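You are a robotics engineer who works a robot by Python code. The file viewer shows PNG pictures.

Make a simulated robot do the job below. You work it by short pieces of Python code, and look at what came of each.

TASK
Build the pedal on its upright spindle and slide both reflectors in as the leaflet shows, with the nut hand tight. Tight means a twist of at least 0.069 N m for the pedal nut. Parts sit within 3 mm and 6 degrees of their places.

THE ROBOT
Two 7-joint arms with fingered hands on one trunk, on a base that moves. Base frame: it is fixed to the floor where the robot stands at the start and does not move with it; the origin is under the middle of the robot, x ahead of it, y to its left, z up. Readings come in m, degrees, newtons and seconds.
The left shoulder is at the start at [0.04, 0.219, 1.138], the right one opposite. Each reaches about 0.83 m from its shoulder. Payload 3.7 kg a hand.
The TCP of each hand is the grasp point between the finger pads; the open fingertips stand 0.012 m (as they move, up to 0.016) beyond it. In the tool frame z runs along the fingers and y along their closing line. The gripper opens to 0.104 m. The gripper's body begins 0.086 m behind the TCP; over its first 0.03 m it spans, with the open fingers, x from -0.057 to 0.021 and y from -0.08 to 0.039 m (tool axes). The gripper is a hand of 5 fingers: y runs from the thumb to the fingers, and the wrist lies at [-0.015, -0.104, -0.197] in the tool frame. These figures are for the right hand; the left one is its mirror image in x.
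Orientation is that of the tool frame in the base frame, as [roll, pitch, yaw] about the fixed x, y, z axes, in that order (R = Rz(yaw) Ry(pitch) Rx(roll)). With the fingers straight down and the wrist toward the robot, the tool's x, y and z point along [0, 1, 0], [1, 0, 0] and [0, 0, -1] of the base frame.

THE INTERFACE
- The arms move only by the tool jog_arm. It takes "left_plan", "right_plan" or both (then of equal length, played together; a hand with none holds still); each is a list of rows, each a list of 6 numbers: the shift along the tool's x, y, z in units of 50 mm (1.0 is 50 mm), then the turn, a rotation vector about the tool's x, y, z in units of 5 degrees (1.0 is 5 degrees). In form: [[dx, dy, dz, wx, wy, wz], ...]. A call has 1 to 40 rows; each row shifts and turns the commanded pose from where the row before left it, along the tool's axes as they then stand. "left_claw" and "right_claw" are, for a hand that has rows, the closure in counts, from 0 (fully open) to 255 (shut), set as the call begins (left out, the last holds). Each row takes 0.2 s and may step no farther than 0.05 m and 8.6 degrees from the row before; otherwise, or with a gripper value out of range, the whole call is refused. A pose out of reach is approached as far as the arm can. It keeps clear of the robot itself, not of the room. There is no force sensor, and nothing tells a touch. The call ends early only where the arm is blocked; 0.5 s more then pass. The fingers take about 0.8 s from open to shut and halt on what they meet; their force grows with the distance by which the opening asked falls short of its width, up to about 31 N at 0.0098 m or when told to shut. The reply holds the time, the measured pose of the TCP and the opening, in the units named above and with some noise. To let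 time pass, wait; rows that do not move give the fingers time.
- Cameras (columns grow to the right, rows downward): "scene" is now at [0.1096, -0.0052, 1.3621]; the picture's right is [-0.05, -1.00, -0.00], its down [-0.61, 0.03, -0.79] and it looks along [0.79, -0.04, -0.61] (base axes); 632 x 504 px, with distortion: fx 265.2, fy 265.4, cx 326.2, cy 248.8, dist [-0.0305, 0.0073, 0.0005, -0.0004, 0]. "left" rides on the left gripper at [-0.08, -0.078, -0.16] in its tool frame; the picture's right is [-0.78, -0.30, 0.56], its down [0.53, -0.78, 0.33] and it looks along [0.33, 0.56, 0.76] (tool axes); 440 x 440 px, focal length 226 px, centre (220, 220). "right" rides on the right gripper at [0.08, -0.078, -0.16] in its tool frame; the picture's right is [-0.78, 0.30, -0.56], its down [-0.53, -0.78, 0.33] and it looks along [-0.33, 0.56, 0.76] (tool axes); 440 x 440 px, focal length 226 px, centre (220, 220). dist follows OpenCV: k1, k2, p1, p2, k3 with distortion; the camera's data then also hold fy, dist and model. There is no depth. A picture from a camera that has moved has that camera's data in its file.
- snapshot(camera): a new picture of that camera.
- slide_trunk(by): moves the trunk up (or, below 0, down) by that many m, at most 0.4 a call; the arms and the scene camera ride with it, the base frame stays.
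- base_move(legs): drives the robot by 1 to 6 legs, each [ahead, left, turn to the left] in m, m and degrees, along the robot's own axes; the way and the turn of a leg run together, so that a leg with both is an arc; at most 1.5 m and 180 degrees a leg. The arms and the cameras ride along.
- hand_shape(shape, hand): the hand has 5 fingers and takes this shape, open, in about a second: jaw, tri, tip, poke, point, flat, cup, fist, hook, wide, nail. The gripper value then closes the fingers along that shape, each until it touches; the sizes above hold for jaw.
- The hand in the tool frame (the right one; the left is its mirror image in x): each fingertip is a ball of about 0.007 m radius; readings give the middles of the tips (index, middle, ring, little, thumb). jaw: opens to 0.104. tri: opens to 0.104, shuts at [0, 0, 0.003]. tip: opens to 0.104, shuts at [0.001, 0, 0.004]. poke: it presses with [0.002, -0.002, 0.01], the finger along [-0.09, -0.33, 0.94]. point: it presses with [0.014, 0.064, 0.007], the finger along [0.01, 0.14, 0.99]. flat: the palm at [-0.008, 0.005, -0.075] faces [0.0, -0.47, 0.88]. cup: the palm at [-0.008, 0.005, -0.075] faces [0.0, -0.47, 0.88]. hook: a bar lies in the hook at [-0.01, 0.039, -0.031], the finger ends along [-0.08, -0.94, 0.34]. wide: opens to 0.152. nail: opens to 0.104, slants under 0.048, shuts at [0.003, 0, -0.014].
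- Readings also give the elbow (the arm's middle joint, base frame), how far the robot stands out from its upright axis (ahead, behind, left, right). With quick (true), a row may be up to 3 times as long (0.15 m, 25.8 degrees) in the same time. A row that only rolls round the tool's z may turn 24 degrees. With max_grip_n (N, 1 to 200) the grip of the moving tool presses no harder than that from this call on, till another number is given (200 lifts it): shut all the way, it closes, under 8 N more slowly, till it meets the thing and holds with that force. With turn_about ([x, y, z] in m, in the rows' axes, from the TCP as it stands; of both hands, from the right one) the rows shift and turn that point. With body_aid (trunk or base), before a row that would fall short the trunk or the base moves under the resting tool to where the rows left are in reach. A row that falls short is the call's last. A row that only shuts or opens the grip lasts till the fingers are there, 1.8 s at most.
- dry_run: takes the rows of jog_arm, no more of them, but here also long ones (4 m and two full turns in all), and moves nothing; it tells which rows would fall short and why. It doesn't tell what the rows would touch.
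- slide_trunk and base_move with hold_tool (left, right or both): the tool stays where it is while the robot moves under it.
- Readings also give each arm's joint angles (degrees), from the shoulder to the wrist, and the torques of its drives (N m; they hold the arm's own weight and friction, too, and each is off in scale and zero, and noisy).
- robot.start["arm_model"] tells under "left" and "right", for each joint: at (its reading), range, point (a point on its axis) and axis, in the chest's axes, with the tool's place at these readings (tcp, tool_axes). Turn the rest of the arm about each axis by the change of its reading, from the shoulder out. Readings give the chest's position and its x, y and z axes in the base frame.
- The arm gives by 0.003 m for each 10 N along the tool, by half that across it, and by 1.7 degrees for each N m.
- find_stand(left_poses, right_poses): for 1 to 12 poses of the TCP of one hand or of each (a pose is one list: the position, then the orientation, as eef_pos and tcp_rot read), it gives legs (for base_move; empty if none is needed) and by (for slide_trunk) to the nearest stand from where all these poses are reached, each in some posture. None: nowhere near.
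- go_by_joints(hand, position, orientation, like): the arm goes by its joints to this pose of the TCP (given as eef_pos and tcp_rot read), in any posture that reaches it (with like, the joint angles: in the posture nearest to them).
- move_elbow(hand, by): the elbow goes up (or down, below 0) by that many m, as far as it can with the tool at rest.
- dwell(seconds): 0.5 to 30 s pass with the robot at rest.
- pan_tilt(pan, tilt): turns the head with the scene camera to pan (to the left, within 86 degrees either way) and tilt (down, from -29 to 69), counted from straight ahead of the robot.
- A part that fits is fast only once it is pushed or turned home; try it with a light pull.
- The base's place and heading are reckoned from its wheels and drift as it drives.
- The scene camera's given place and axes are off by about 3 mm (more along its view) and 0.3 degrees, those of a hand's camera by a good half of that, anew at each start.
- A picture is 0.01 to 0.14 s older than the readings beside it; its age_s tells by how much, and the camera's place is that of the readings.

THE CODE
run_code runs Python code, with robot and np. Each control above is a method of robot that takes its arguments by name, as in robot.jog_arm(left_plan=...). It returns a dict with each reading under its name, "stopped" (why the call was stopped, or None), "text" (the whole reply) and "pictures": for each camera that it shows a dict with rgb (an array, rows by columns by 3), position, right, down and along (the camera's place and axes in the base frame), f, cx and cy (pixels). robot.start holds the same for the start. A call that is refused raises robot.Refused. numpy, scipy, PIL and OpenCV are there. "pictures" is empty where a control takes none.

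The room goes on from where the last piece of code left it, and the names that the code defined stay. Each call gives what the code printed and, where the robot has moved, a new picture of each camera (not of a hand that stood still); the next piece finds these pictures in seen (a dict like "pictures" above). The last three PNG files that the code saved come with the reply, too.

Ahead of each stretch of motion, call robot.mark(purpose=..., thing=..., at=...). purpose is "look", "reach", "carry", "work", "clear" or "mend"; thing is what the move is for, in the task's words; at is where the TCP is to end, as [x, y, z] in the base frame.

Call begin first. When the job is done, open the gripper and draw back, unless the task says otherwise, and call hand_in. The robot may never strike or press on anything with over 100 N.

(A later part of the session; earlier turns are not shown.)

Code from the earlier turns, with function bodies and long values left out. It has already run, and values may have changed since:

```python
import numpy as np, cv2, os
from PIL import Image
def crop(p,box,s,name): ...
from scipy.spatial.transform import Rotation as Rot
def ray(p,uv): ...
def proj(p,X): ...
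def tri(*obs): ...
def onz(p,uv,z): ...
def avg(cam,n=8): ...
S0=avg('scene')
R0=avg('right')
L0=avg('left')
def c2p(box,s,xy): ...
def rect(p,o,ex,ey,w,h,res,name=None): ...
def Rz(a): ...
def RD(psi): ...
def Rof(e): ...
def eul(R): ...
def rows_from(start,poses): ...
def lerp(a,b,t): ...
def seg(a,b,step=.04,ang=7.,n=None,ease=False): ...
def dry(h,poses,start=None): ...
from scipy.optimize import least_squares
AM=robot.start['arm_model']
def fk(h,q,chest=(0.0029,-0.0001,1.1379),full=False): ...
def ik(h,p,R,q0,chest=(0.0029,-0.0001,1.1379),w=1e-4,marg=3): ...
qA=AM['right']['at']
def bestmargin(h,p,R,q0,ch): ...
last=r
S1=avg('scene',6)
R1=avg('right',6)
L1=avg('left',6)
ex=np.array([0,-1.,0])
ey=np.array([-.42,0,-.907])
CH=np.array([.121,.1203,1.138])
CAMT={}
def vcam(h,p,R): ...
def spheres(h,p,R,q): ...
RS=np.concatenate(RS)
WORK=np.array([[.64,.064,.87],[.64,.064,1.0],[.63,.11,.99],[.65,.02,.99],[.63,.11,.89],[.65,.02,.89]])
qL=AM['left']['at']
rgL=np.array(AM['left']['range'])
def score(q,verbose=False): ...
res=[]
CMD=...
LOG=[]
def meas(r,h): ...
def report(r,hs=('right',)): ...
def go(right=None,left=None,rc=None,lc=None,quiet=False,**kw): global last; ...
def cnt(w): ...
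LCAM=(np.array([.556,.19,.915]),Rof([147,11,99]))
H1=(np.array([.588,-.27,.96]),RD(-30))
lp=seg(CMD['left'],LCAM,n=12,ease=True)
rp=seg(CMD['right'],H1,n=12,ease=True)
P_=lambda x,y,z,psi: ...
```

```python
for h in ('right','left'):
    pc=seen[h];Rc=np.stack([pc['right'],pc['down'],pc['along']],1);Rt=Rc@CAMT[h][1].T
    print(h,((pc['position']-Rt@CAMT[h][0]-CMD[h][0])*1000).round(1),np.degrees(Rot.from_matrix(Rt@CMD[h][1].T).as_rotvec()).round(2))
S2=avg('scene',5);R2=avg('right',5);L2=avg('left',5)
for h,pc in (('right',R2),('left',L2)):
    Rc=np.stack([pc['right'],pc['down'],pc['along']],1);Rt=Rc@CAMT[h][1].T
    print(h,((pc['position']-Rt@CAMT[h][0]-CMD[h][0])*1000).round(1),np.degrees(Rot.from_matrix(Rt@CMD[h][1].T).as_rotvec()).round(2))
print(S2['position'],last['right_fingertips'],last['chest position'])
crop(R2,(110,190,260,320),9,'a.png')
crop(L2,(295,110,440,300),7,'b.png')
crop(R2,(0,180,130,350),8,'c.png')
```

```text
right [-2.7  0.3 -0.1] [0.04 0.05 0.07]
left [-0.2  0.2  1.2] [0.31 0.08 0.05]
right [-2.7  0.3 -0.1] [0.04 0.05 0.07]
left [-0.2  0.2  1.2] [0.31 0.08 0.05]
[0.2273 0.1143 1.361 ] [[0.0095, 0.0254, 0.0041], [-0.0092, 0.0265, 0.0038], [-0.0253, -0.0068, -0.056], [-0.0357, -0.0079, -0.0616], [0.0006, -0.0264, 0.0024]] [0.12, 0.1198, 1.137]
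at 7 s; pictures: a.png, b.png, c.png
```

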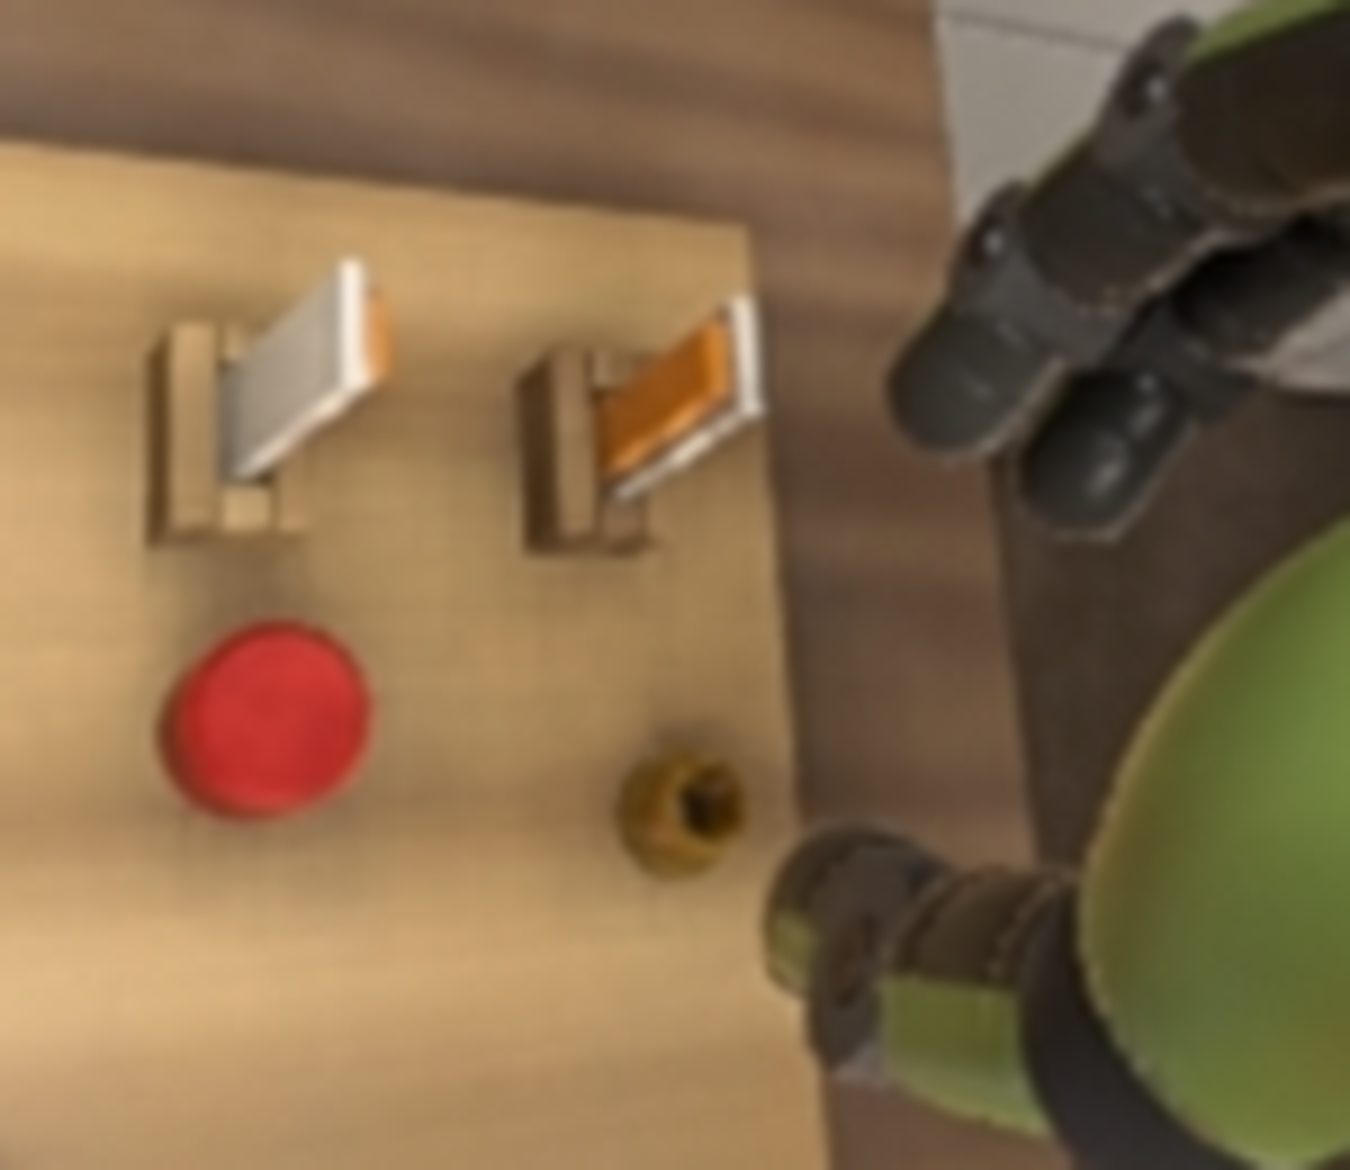

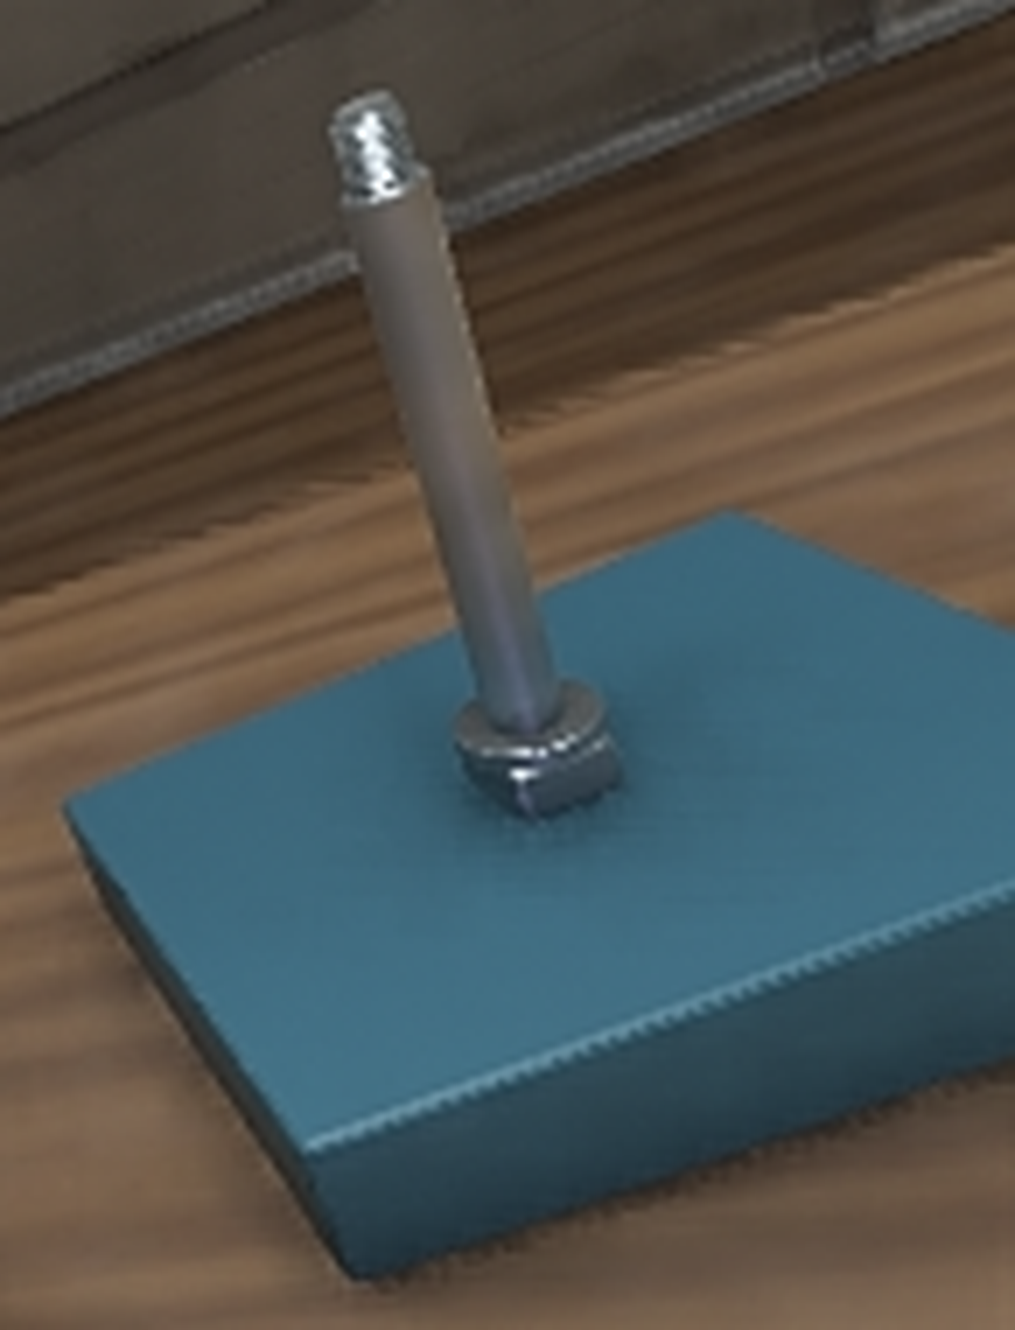

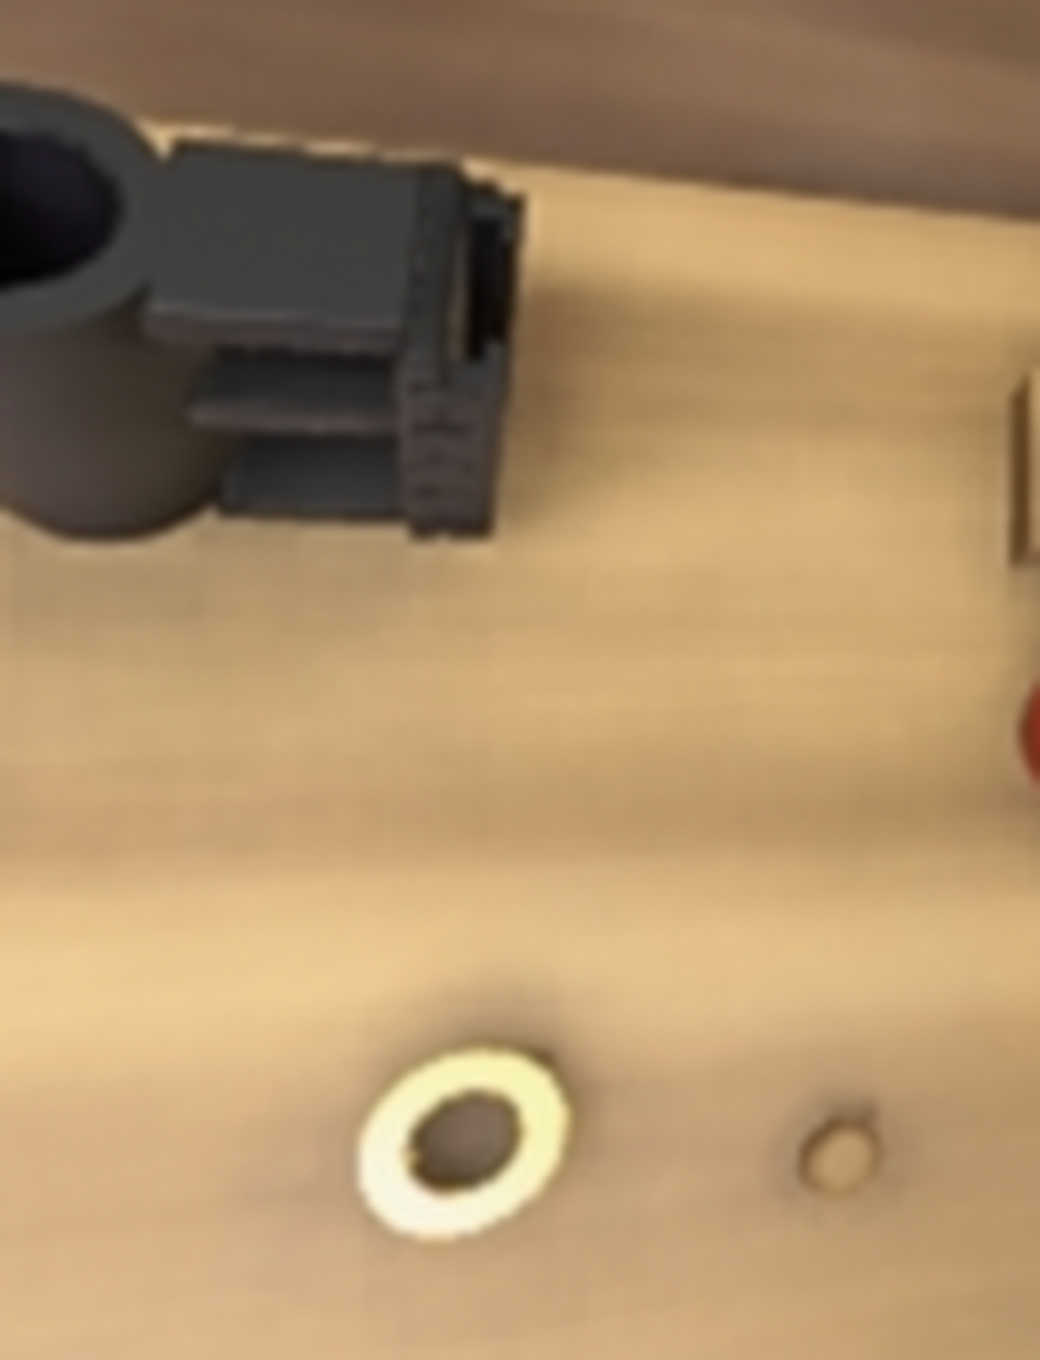

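```python
from scipy.ndimage import map_coordinates, gaussian_filter
def img(p): return p['f32'] if 'f32' in p else p['rgb'].astype(np.float32)
def samp(im,uv,order=3):
    return np.stack([map_coordinates(im[...,c],[uv[...,1],uv[...,0]],order=order,mode='nearest') for c in range(3)],-1)
def mont(items,name,size=300,cols=5):
    # items: (pic, centre uv, half, overlay pts, label)
    ims=[]
    for p,c,hw,ov,lab in items:
        s=size/(2*hw);M=np.array([[1/s,0,c[0]-hw+.5/s],[0,1/s,c[1]-hw+.5/s]])
        im=cv2.warpAffine(p['rgb'],M,(size,size),flags=cv2.INTER_CUBIC|cv2.WARP_INVERSE_MAP)
        for q in np.atleast_2d(ov) if ov is not None else []:
            cv2.circle(im,(int(((q[0]-c[0]+hw)*s-.5)*16),int(((q[1]-c[1]+hw)*s-.5)*16)),24,(0,255,0),-1,cv2.LINE_AA,4)
        cv2.putText(im,lab,(3,14),0,.5,(255,255,0),1);ims.append(im)
    while len(ims)%cols: ims.append(np.zeros_like(ims[0]))
    Image.fromarray(np.vstack([np.hstack(ims[i:i+cols]) for i in range(0,len(ims),cols)])).save(name)
V={'S0':S0,'R0':R0,'L0':L0,'S1':S1,'R1':R1,'L1':L1,'S2':S2,'R2':R2,'L2':L2}
# leaflet features via rectified tracking
def planefit_pts():
    o=np.array([.815,.17,1.14]);return o
o=np.array([.812,.17,1.14])-ex*.45-ey*.17;res=.001
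RI={k:cv2.cvtColor(rect(p,o,ex,ey,1.05,.31,res),cv2.COLOR_RGB2GRAY) for k,p in V.items()}
Image.fromarray(np.vstack([RI[k] for k in ['S2','R1','L1','L2','R2']])).save('a.png')
```

```text
at 7 s; pictures: a.png
```

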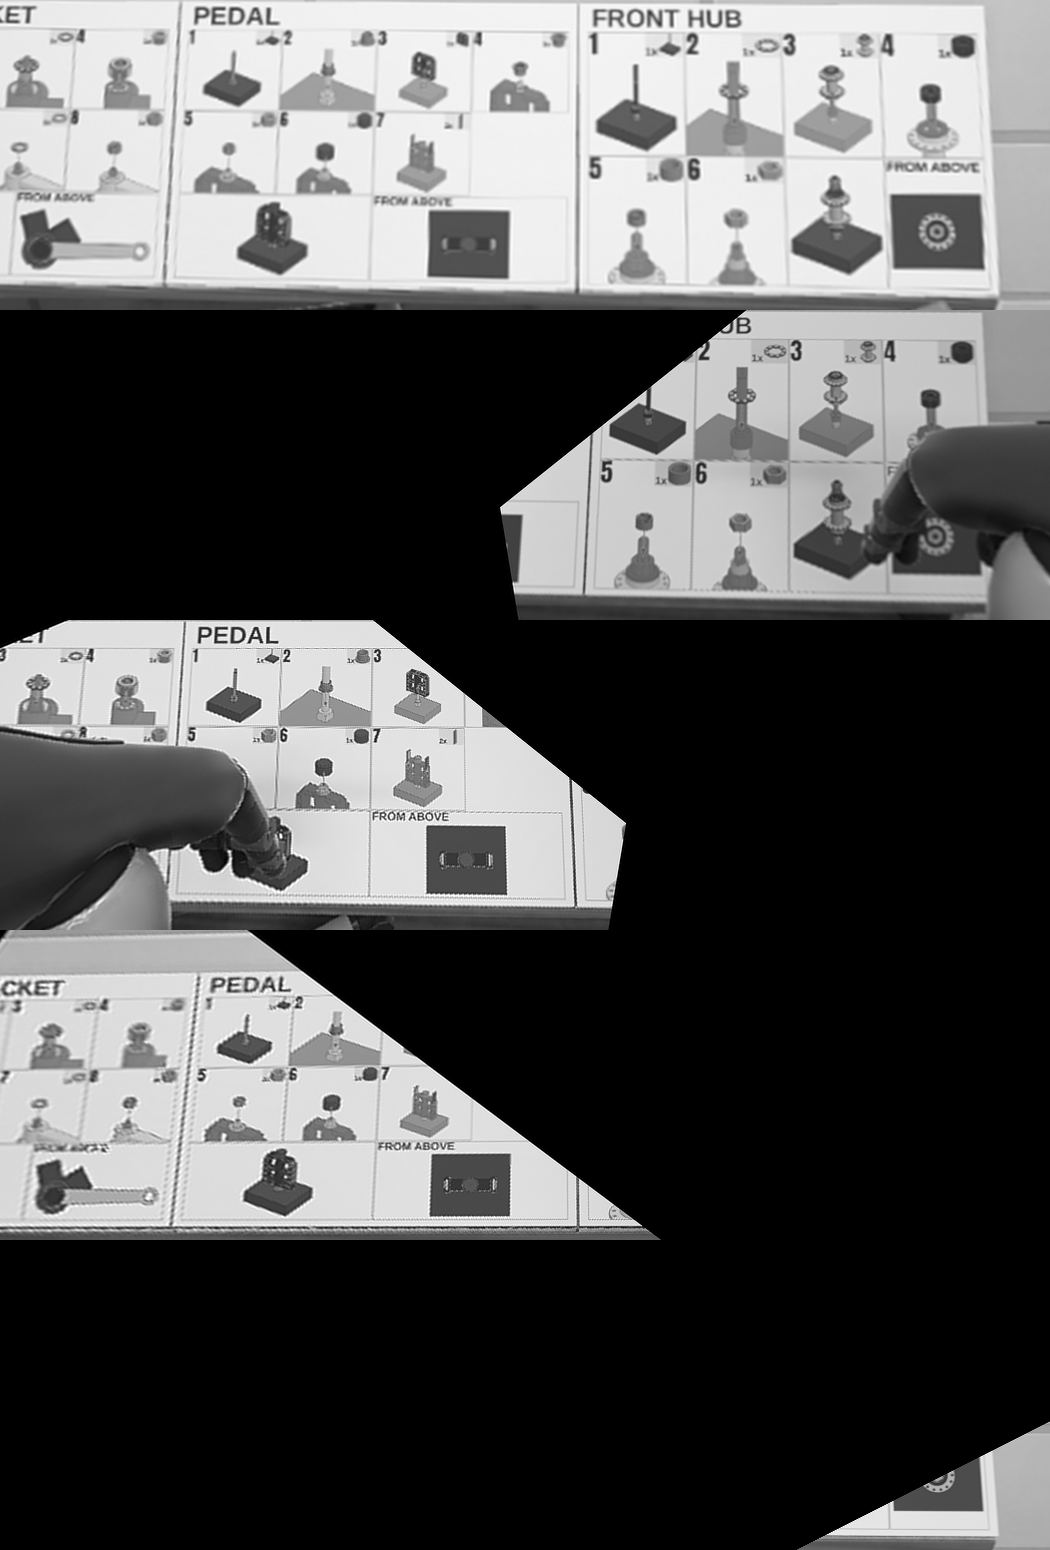

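```python
from scipy.spatial import ConvexHull
def rv(v): return Rot.from_rotvec(v).as_matrix()
def adj(p,d,odo=None):
    # d: shift (cam axes) and turn (cam axes)
    Rc=np.stack([p['right'],p['down'],p['along']],1);U,_,Vt=np.linalg.svd(Rc);Rc=U@Vt
    pos=p['position']+Rc@d[:3];Rc=Rc@rv(d[3:])
    if odo is not None:
        Z=rv([0,0,odo[2]]);pos=Z@pos+[odo[0],odo[1],0];Rc=Z@Rc
    q=dict(p);q.update(position=pos,right=Rc[:,0],down=Rc[:,1],along=Rc[:,2]);return q
def circ(x,y,z,r,n=72):
    a=np.arange(n)*2*np.pi/n;return np.c_[x+r*np.cos(a),y+r*np.sin(a),np.full(n,z)]
def rectpts(x,y,z,yaw,w,h,n=24):
    c=np.array([[-1,-1],[1,-1],[1,1],[-1,1]])*[w/2,h/2];t=(np.arange(n)/n)[:,None]
    P=np.concatenate([c[i]*(1-t)+c[(i+1)%4]*t for i in range(4)]);Z=rv([0,0,yaw])[:2,:2]
    return np.c_[P@Z.T+[x,y],np.full(4*n,z)]
MODEL={'board':lambda t:rectpts(*t),
       'base':lambda t:np.r_[rectpts(*t[:6],n=14),rectpts(t[0],t[1],t[6],*t[3:6],n=14)],
       'cap':lambda t:np.r_[circ(t[0],t[1],t[2],t[3],36),circ(t[0],t[1],t[4],t[3],36)],
       'bushB':lambda t:np.r_[circ(t[0],t[1],t[2],t[3],24),circ(t[0],t[1],t[4],t[5],24),circ(t[0],t[1],t[4]+.002,t[5],24)]}
TH={'board':np.array([.599,-.186,.829,0,.18,.28]),'base':np.array([.641,.064,.854,np.radians(12.6),.098,.117,.826]),'cap':np.array([.602,-.2407,.843,.0125,.829]),'bushB':np.array([.587,-.304,.841,.007,.829,.0095])}
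CHAN={'board':[1,1,0],'base':[-1,0,1],'cap':[.3,-1,0],'bushB':[-.3,-.5,-1]}
HANDMASK={}
m=np.zeros((440,440),np.uint8);cv2.fillPoly(m,[np.array([(440,262),(345,200),(300,172),(262,174),(222,192),(203,235),(228,256),(190,280),(172,340),(200,355),(285,312),(345,385),(360,440),(440,440)])],1)
HANDMASK['R']=m;HANDMASK['L']=m[:,::-1]
def edges(p,X,chan,w,mask=None,tol=.05,thr=2.0):
    uv=proj(p,X);H=ConvexHull(uv);D=uv@H.equations[:,:2].T+H.equations[:,2]
    idx=np.where(D.max(1)>-tol)[0];out=[]
    im=gaussian_filter(img(p)@np.array(chan,np.float32),.6);h,wd=im.shape;s=np.arange(-w,w+.01,.1)
    for i in idx:
        ks=np.where(D[i]>-tol)[0];ns=H.equations[ks,:2];n=ns.mean(0);n/=np.linalg.norm(n)
        if (ns@n).min()<.9: continue
        u=uv[i]
        if not(w+1<u[0]<wd-w-2 and w+1<u[1]<h-w-2):continue
        if mask is not None and mask[int(u[1]),int(u[0])]:continue
        q=u+s[:,None]*n;g=-np.gradient(map_coordinates(im,[q[:,1],q[:,0]],order=3),.1);k=g.argmax()
        if 0<k<len(s)-1 and g[k]>thr: out.append((i,*q[k],*n))
    return np.array(out).reshape(-1,5)
def leafmatch(C,pl,search):
    o,e1,e2=pl;res=.001
    RI={k:cv2.GaussianBlur(cv2.cvtColor(rect(p,o,e1,e2,1.05,.31,res),cv2.COLOR_RGB2GRAY).astype(np.float32),(0,0),1.5) for k,p in C.items()}
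    ref=RI['S2'];fs=cv2.goodFeaturesToTrack(ref[35:270,35:960],45,.05,45,blockSize=15)[:,0].astype(int)+35;obs=[]
    for j,(x,y) in enumerate(fs):
        T=ref[y-18:y+19,x-18:x+19];ob=[]
        for k in C:
            y0,x0=max(0,y-18-search),max(0,x-18-search)
            Sx=RI[k][y0:y+19+search,x0:x+19+search];c=cv2.matchTemplate(Sx,T,cv2.TM_CCOEFF_NORMED)
            a,b=np.unravel_index(c.argmax(),c.shape)
            if c[a,b]<.92 or a in(0,c.shape[0]-1) or b in(0,c.shape[1]-1) or Sx[a:a+37,b:b+37].min()<8:continue
            da=.5*(c[a-1,b]-c[a+1,b])/(c[a-1,b]-2*c[a,b]+c[a+1,b]);db=.5*(c[a,b-1]-c[a,b+1])/(c[a,b-1]-2*c[a,b]+c[a,b+1])
            ob.append((k,proj(C[k],o+e1*(x0+b+db+18)*res+e2*(y0+a+da+18)*res)))
        if len(ob)>=4: obs.append(ob)
    return obs
ob=leafmatch(V,(o,ex,ey),22);X=np.array([tri(*[(V[k],uv) for k,uv in t])[0] for t in ob]);print(len(ob))
c=X.mean(0);n=np.linalg.svd(X-c)[2][2];n*=-np.sign(n[0]);print(c,n,np.abs((X-c)@n).round(3))
e1=np.cross([0,0,1],n);e1/=np.linalg.norm(e1);e2=np.cross(e1,n);e2*=-np.sign(e2[2]);o2=o-n*((o-c)@n)
LOBS=leafmatch(V,(o2,e1,e2),10);print(len(LOBS),{k:sum(any(a==k for a,_ in t) for t in LOBS) for k in V})
LX=np.array([tri(*[(V[k],uv) for k,uv in t])[0] for t in LOBS])
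```

```text
34
[0.8413 0.0691 1.1575] [-0.8845  0.0083  0.4665] [0.002 0.    0.001 0.    0.007 0.002 0.002 0.001 0.003 0.001 0.002 0.003
 0.004 0.    0.004 0.008 0.004 0.002 0.001 0.    0.    0.004 0.008 0.001
 0.001 0.001 0.001 0.002 0.004 0.    0.002 0.    0.001 0.002]
36 {'S0': 31, 'R0': 11, 'L0': 18, 'S1': 32, 'R1': 13, 'L1': 11, 'S2': 36, 'R2': 0, 'L2': 16}
at 7 s; pictures: none, as the robot has not moved
```

```python
MOUNT={c:np.zeros(6) for c in 'SRL'};VN={k:np.zeros(6) for k in V};ODO=np.zeros(3)
def cams(M=None,N=None,O=None):
    M=M or MOUNT;N=N or VN;O=ODO if O is None else O
    return {k:adj(p,M[k[0]]+N[k],O if k in('S0','R0','L0') else None) for k,p in V.items()}
SKIP=set()
def ba(w):
    global MOUNT,VN,ODO,TH,LX,E
    C=cams();E={}
    for k in V:
        for m in TH:
            if (k,m) in SKIP: continue
            X=MODEL[m](TH[m])
            if ((X-C[k]['position'])@C[k]['along']).min()<.03: continue
            e=edges(C[k],X,CHAN[m],w if m in('board','base') else min(w,3),HANDMASK.get(k[0]))
            if len(e)>4:E[k,m]=e
    LO={k:([j for j,t in enumerate(LOBS) for a,uv in t if a==k],np.array([uv for t in LOBS for a,uv in t if a==k])) for k in V}
    ks=list(V);ms=list(TH)
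    x0=np.concatenate([MOUNT[c] for c in 'SRL']+[VN[k] for k in ks]+[ODO]+[TH[m] for m in ms]+[LX.ravel()])
    def un(x):
        M={c:x[6*i:6*i+6] for i,c in enumerate('SRL')};i=18;N={}
        for k in ks:N[k]=x[i:i+6];i+=6
        O=x[i:i+3];i+=3;T={}
        for m in ms:T[m]=x[i:i+len(TH[m])];i+=len(TH[m])
        return M,N,O,T,x[i:].reshape(-1,3)
    def f(x,parts=False):
        M,N,O,T,L=un(x);C=cams(M,N,O);X={m:MODEL[m](T[m]) for m in ms};r={}
        for (k,m),e in E.items():
            d=((proj(C[k],X[m][e[:,0].astype(int)])-e[:,1:3])*e[:,3:5]).sum(1);r[k,m]=d
        for k,(j,uv) in LO.items():
            if len(j):r[k,'leaf']=(proj(C[k],L[j])-uv).ravel()
        if parts:return r
        d=np.concatenate([np.sign(v)*np.sqrt(np.log1p((v/.4)**2))*(1 if k[1]=='leaf' else .6) for k,v in r.items()])
        pr=[M['S']/np.r_[.002,.002,.004,[.004]*3],M['R']/np.r_[[.0015]*3,[.0025]*3],M['L']/np.r_[[.0015]*3,[.0025]*3],O/[.002,.002,.003]]+[N[k]/np.r_[[.0006]*3,[.0012]*3] for k in ks]
        pr.append(np.array([T['cap'][4]-T['board'][2],T['bushB'][4]-T['board'][2]])/.0003)
        return np.r_[d,np.concatenate(pr)]
    s=least_squares(f,x0,x_scale=1e-3,max_nfev=25)
    MOUNT,VN,ODO,TH,LX=un(s.x)
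    return f(s.x,True)
for w in (4,2.5,1.5): r=ba(w)
print({k:(len(v),round(float(np.median(np.abs(v))),2)) for k,v in r.items()})
for c in 'SRL':print(c,MOUNT[c][:3]*1000,np.degrees(MOUNT[c][3:]))
for k in VN:print(k,(VN[k][:3]*1000).round(1),np.degrees(VN[k][3:]).round(2))
print(ODO,TH)
C=cams();it=[]
for k,m in [('R2','cap'),('R2','bushB'),('S2','cap'),('S2','bushB'),('R1','bushB'),('L2','base'),('S2','base'),('R2','board'),('S2','board'),('R1','board')]:
    uv=proj(C[k],MODEL[m](TH[m]));cc=(uv.max(0)+uv.min(0))/2;it.append((C[k],cc,np.ptp(uv,axis=0).max()*.65,uv,k+m))
mont(it,'a.png')
```

```text
{('S0', 'board'): (88, 0.1), ('S0', 'base'): (54, 0.11), ('S0', 'cap'): (40, 0.18), ('S0', 'bushB'): (28, 0.09), ('R0', 'board'): (74, 0.09), ('R0', 'base'): (17, 0.07), ('R0', 'cap'): (40, 0.12), ('R0', 'bushB'): (33, 0.2), ('L0', 'board'): (30, 0.03), ('L0', 'base'): (53, 0.09), ('S1', 'board'): (82, 0.1), ('S1', 'base'): (53, 0.1), ('S1', 'cap'): (40, 0.02), ('S1', 'bushB'): (30, 0.1), ('R1', 'board'): (91, 0.09), ('R1', 'base'): (9, 0.02), ('R1', 'cap'): (40, 0.09), ('R1', 'bushB'): (30, 0.16), ('L1', 'base'): (13, 0.01), ('S2', 'board'): (84, 0.1), ('S2', 'base'): (53, 0.1), ('S2', 'cap'): (40, 0.08), ('S2', 'bushB'): (30, 0.11), ('R2', 'board'): (43, 0.1), ('R2', 'cap'): (39, 0.19), ('R2', 'bushB'): (24, 0.13), ('L2', 'base'): (32, 0.1), ('S0', 'leaf'): (62, 0.04), ('R0', 'leaf'): (22, 0.02), ('L0', 'leaf'): (36, 0.03), ('S1', 'leaf'): (64, 0.03), ('R1', 'leaf'): (26, 0.03), ('L1', 'leaf'): (22, 0.06), ('S2', 'leaf'): (72, 0.03), ('L2', 'leaf'): (32, 0.03)}
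S [0.4574 0.3517 0.597 ] [-0.1752 -0.0369 -0.2118]
R [-0.327   0.6396 -1.5179] [-0.1555 -0.05   -0.1067]
L [-0.227   0.0867  2.4286] [-0.0303 -0.0602  0.1147]
S0 [0.2 0.1 0.2] [-0.    0.   -0.01]
R0 [-0.1  0.2 -0.1] [-0.03 -0.01 -0.02]
L0 [-0.2 -0.   0.2] [ 0.01 -0.02  0.01]
S1 [-0.1  0.  -0.1] [-0.01 -0.   -0.01]
R1 [-0.1  0.3 -0.3] [-0.04 -0.02 -0.01]
L1 [ 0.1  0.3 -0.1] [-0.03  0.01  0.03]
S2 [-0.1 -0.1 -0.1] [-0.01 -0.   -0.01]
R2 [ 0.1 -0.5  0.1] [0.03 0.02 0.01]
L2 [ 0.1 -0.2  0.2] [ 0.   -0.   -0.01]
[-0.      0.0002 -0.0005] {'board': array([ 0.5945, -0.1854,  0.8279, -0.016 ,  0.1803,  0.2798]), 'base': array([0.6445, 0.0652, 0.8484, 0.2153, 0.0994, 0.1183, 0.8222]), 'cap': array([ 0.5998, -0.2405,  0.8415,  0.0121,  0.828 ]), 'bushB': array([ 0.5832, -0.3034,  0.8399,  0.0058,  0.8279,  0.0094])}
at 7 s; pictures: a.png
```

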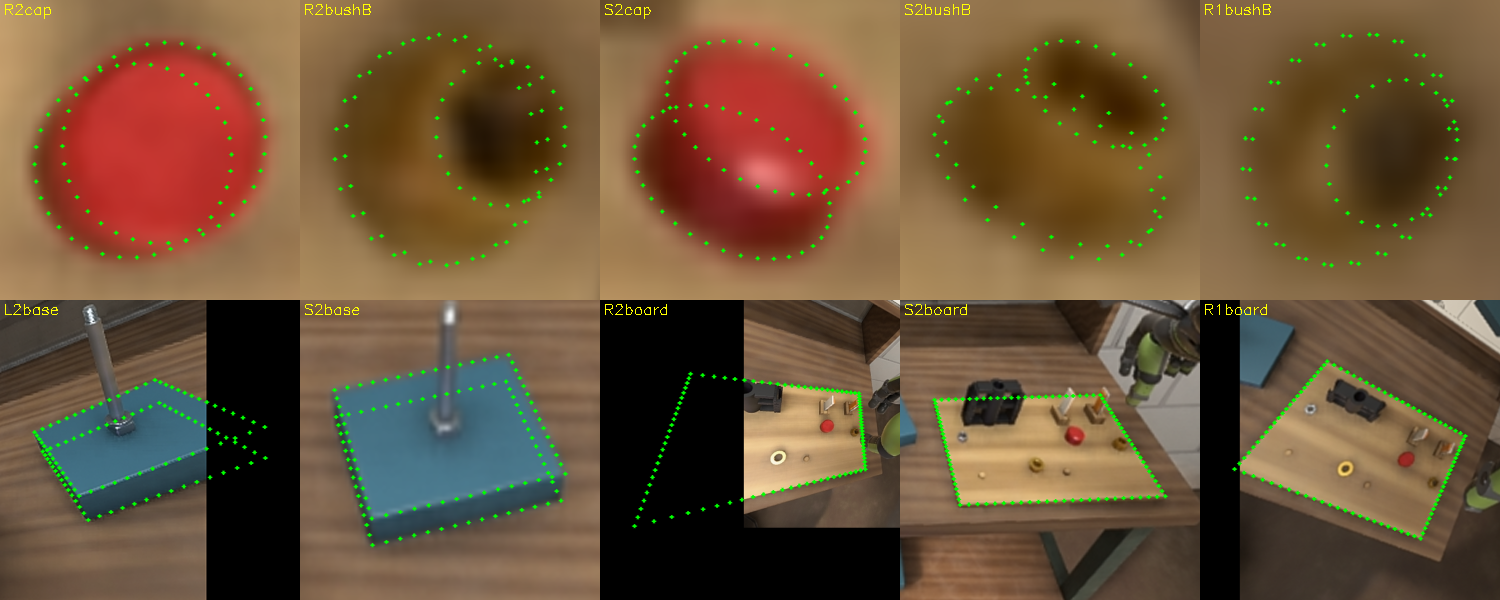

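```python
def cal(p,c): return adj(p,MOUNT[c])
def tcp_of(p,h='right'):
    Rc=np.stack([p['right'],p['down'],p['along']],1);Rt=Rc@CAMT[h][1].T;U,_,Vt=np.linalg.svd(Rt);Rt=U@Vt
    return p['position']-Rt@CAMT[h][0],Rt
def ball(p,X,r,n=24):
    d=X-p['position'];d/=np.linalg.norm(d);a=np.cross(d,[0,0,1]);a/=np.linalg.norm(a);b=np.cross(d,a);t=np.arange(n)*2*np.pi/n
    return proj(p,X+r*(np.cos(t)[:,None]*a+np.sin(t)[:,None]*b))
def tipsov(c,T,tips): return np.concatenate([ball(c,T[0]+T[1]@np.array(t),.007) for t in tips])
T2=tcp_of(R2);t2=[last['right_fingertips'][i] for i in(0,1,4)]
T1=tcp_of(R1);t1=[[0.0092,0.0582,0.0029],[-0.0095,0.0583,0.0038],[-0.0002,-0.0589,0.0022]]
it=[]
for c,T,t,hw in [(cal(R2,'R'),T2,t2,55),(cal(S2,'S'),T2,t2,25),(cal(R1,'R'),T1,t1,90),(cal(S1,'S'),T1,t1,45)]:
    it.append((c,proj(c,T[0]),hw,tipsov(c,T,t),''))
mont(it,'a.png',700,2)
```

```text
at 7 s; pictures: a.png
```

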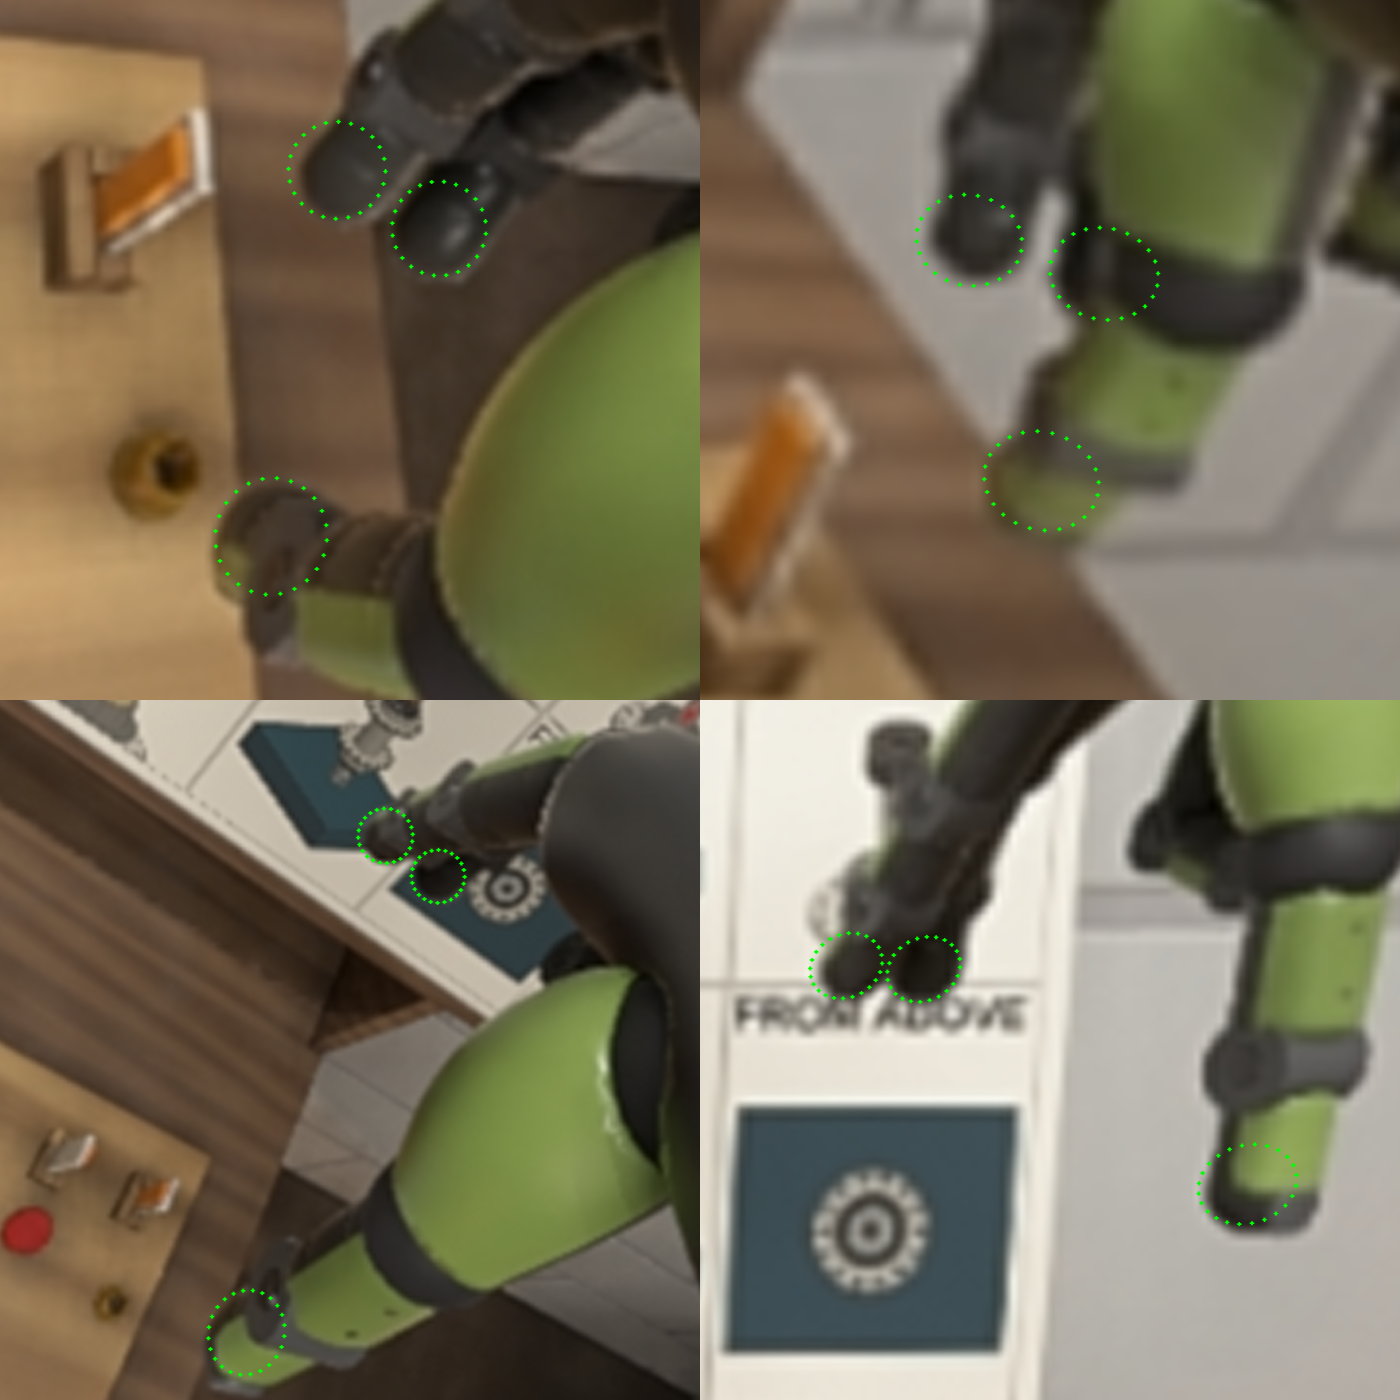

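```python
OFF=np.array([-.0027,.0003,-.0001])
def at(X,psi,tool=(0,0,0),R=None):
    R=RD(psi) if R is None else R
    return (np.array(X,float)-R@np.array(tool,float)-OFF,R)
def spline(start,way,n,ease=True):
    # smooth path through poses
    from scipy.interpolate import PchipInterpolator
    from scipy.spatial.transform import Slerp
    W=[start]+list(way);P=np.array([w[0] for w in W]);Rs=Rot.from_matrix([w[1] for w in W])
    d=np.linalg.norm(np.diff(P,axis=0),axis=1)+np.degrees((Rs[:-1].inv()*Rs[1:]).magnitude())*.001+.02
    s=np.r_[0,np.cumsum(d)];s/=s[-1];t=np.arange(1,n+1)/n
    if ease:t=.35*t+.65*t*t*(3-2*t)
    t=np.clip(t,0,1)
    return list(zip(PchipInterpolator(s,P)(t),Slerp(s,Rs)(t).as_matrix()))
def look(n=3,cs='RLS'):
    out={}
    for c in cs:
        p=avg({'R':'right','L':'left','S':'scene'}[c],n);out[c]=cal(p,c);out[c+'raw']=p
    if 'R' in cs:
        out['T']=tcp_of(out['Rraw']);out['tips']=[last['right_fingertips'][i] for i in(0,1,4)]
        print('tcp',out['T'][0],'minus cmd mm',((out['T'][0]-CMD['right'][0])*1000).round(1),'rot',np.degrees(Rot.from_matrix(out['T'][1]@CMD['right'][1].T).as_rotvec()).round(2))
    return out
robot.mark(purpose='reach',thing='lower bush',at=[.583,-.303,.84])
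B=np.array([.5832,-.3034,.8395])
r=go(right=spline(CMD['right'],[at(B+[0,0,.05],-45,(0,.002,0)),at(B+[0,0,.013],-45,(0,.002,0))],7))
K3=look(3,'RS')
it=[]
for c,hw in (('R',50),('S',25)):
    it.append((K3[c],proj(K3[c],B),hw,np.r_[tipsov(K3[c],K3['T'],K3['tips']),proj(K3[c],MODEL['bushB'](TH['bushB']))],''))
mont(it,'a.png',700,2)
```

```text
right t 8.3 pos [ 0.5829 -0.301   0.8525] err mm [-1.6  1.3 -0.1] rot err [-0.07  0.07  0.1 ] w 0.0368 q [59.0, 73.5, -70.1, 111.8, -138.9, 80.5, -92.4] tau [10.14, 6.39, 6.26, 3.56, -0.88, -0.2, -0.01]
tcp [ 0.5834 -0.3017  0.8527] minus cmd mm [-1.1  0.6  0.1] rot [ 0.11  0.07 -0.03]
at 8 s; pictures: scene, right, a.png
```

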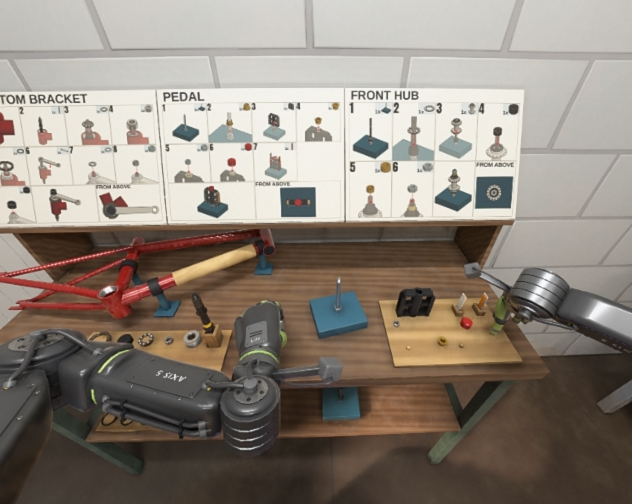

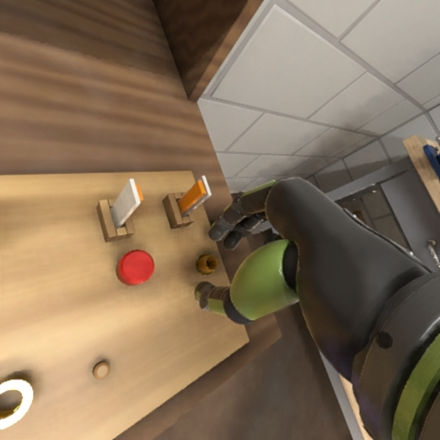

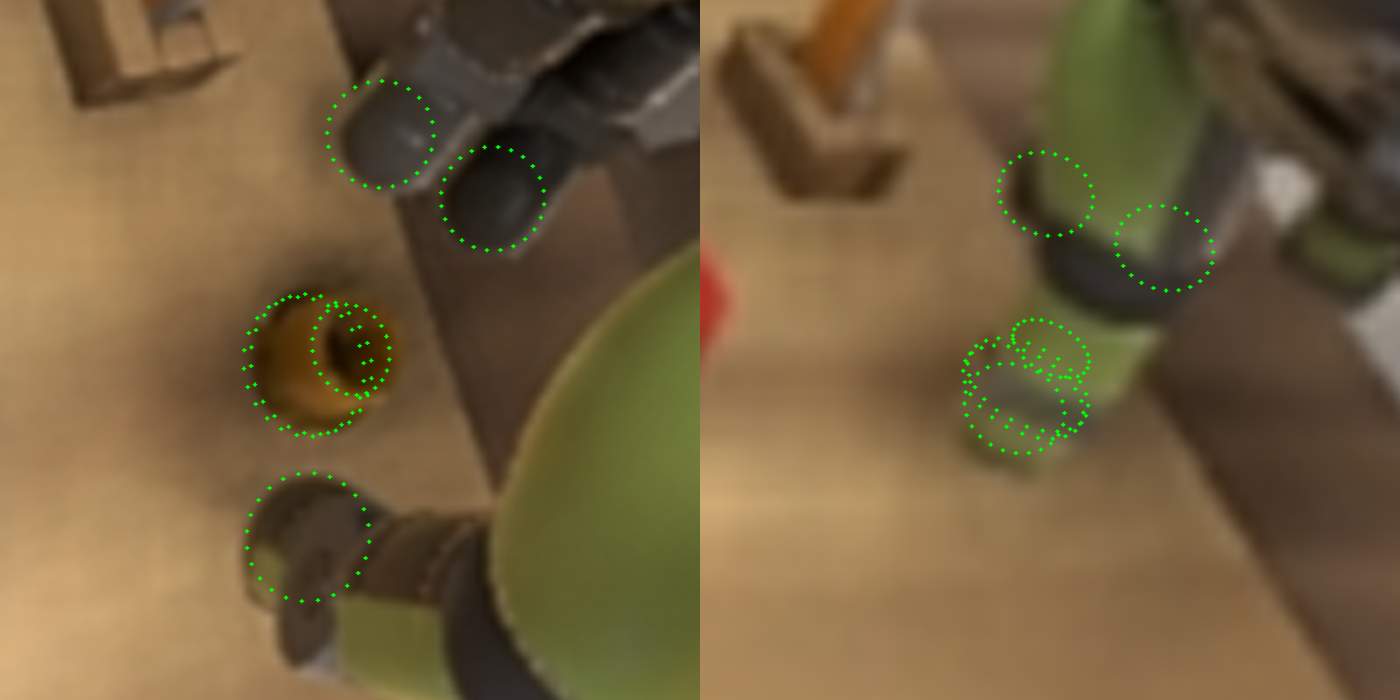

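```python
def addview(name,raw):
    V[name]=raw;VN[name]=np.zeros(6)
addview('R3',K3['Rraw']);SKIP|={('R3','base'),('R2','base')}
for w in (2.5,1.5): r=ba(w)
for c in 'SRL':print(c,MOUNT[c][:3]*1000,np.degrees(MOUNT[c][3:]))
print(TH,{k:(VN[k][:3]*1000).round(1) for k in VN})
C=cams()
def bushov(x,y,z0,h=.012,rf=.0095,rs=.007,ri=.0052,tf=.002,n=28): return np.r_[circ(x,y,z0,rf,n),circ(x,y,z0+h,rs,n),circ(x,y,z0+h,ri,n)]
t=TH['bushB']
def gam(p,g=.6):
    q=dict(p);q['rgb']=(255*(img(p)/255)**g).clip(0,255).astype(np.uint8);return q
it=[(gam(C[k]),proj(C[k],[t[0],t[1],.834]),hw,ov,k) for k,hw in(('R3',18),('R2',13)) for ov in (None,proj(C[k],bushov(t[0],t[1],.828)))]
mont(it,'a.png',600,2)
```

```text
S [0.5555 0.3919 0.5429] [-0.178  -0.0209 -0.2085]
R [-0.5283  0.9296 -1.7006] [-0.1682 -0.0291 -0.105 ]
L [-0.0157  0.0169  2.209 ] [-0.0344 -0.048   0.1158]
{'board': array([ 0.5941, -0.1855,  0.8282, -0.0161,  0.1801,  0.2797]), 'base': array([0.6442, 0.0651, 0.8487, 0.215 , 0.0993, 0.1185, 0.8224]), 'cap': array([ 0.5992, -0.2406,  0.8421,  0.0122,  0.8283]), 'bushB': array([ 0.5828, -0.3035,  0.8399,  0.0059,  0.8282,  0.0094])} {'S0': array([0.2, 0.1, 0.2]), 'R0': array([-0.1,  0.2, -0.1]), 'L0': array([-0.2, -0. ,  0.2]), 'S1': array([-0.1,  0. , -0.1]), 'R1': array([-0. ,  0.3, -0.3]), 'L1': array([ 0.2,  0.3, -0.1]), 'S2': array([-0.1, -0.1, -0.1]), 'R2': array([ 0.3, -0.5,  0.2]), 'L2': array([ 0.1, -0.3,  0.2]), 'R3': array([-0.3,  0.1, -0.1])}
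at 8 s; pictures: a.png
```

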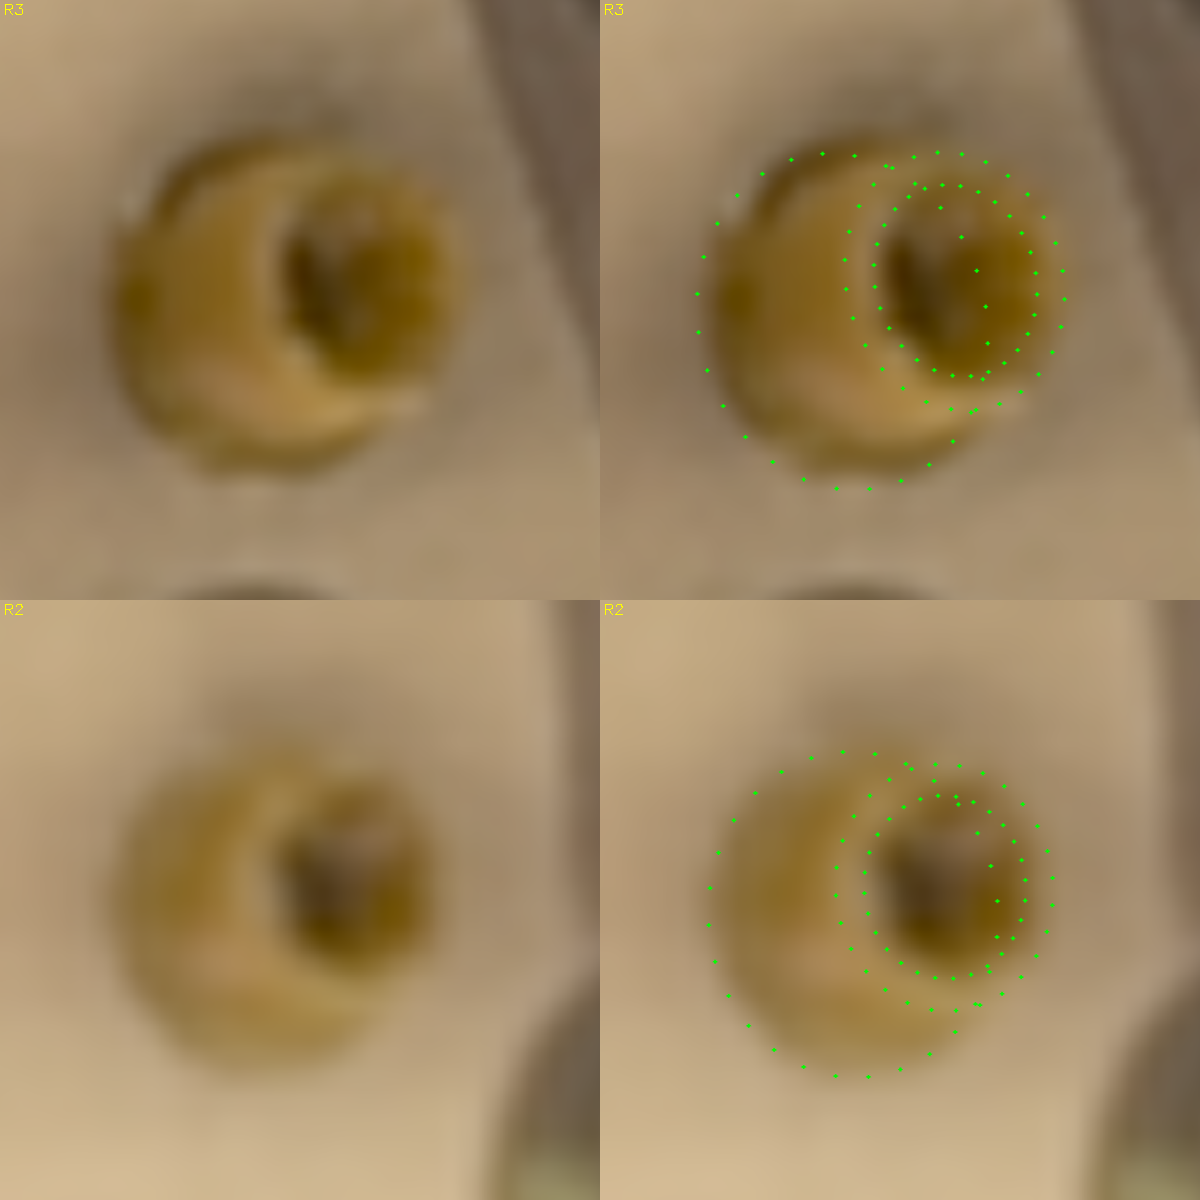

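```python
OFF=np.array([-.0011,.0006,.0001])
B=np.array([.5828,-.3037,.8400])
g=at(B,-45,(-.0003,.002,0))
r=go(right=seg(CMD['right'],g,n=3,ease=True),rc=cnt(.030))
r=go(right=[CMD['right']],rc=255,max_grip_n=10)
print(r['right_fingertips'])
K4=look(3,'RS')
t=TH['bushB']
it=[(gam(K4['R']),proj(K4['R'],[t[0],t[1],.836]),32,ov,'') for ov in (None,np.r_[proj(K4['R'],bushov(t[0],t[1],.8283,.0125)),tipsov(K4['R'],K4['T'],K4['tips'])])]
mont(it,'a.png',700,2)
```

```text
right t 9.4 pos [ 0.5803 -0.3021  0.8405] err mm [-2.4  0.6  0.6] rot err [-0.07 -0.07  0.1 ] w 0.0277 q [57.6, 73.5, -70.8, 111.6, -140.3, 79.1, -91.2] tau [10.1, 6.52, 5.5, 3.19, -0.76, 0.01, 0.0]
right t 10.5 pos [ 0.5804 -0.3022  0.8407] err mm [-2.3  0.5  0.8] rot err [0.  0.  0.1] w 0.0151 q [57.6, 73.5, -70.8, 111.6, -140.2, 79.1, -91.2] tau [10.54, 5.77, 5.55, 2.87, -0.67, -0.11, -0.05]
[[0.0087, 0.0128, 0.0032], [-0.0085, 0.015, 0.0042], [-0.0253, -0.0068, -0.056], [-0.0371, -0.0083, -0.0618], [0.0005, -0.0172, 0.0019]]
tcp [ 0.5805 -0.3029  0.8411] minus cmd mm [-2.2 -0.3  1.2] rot [ 0.14  0.09 -0.06]
at 10 s; pictures: scene, right, a.png
```

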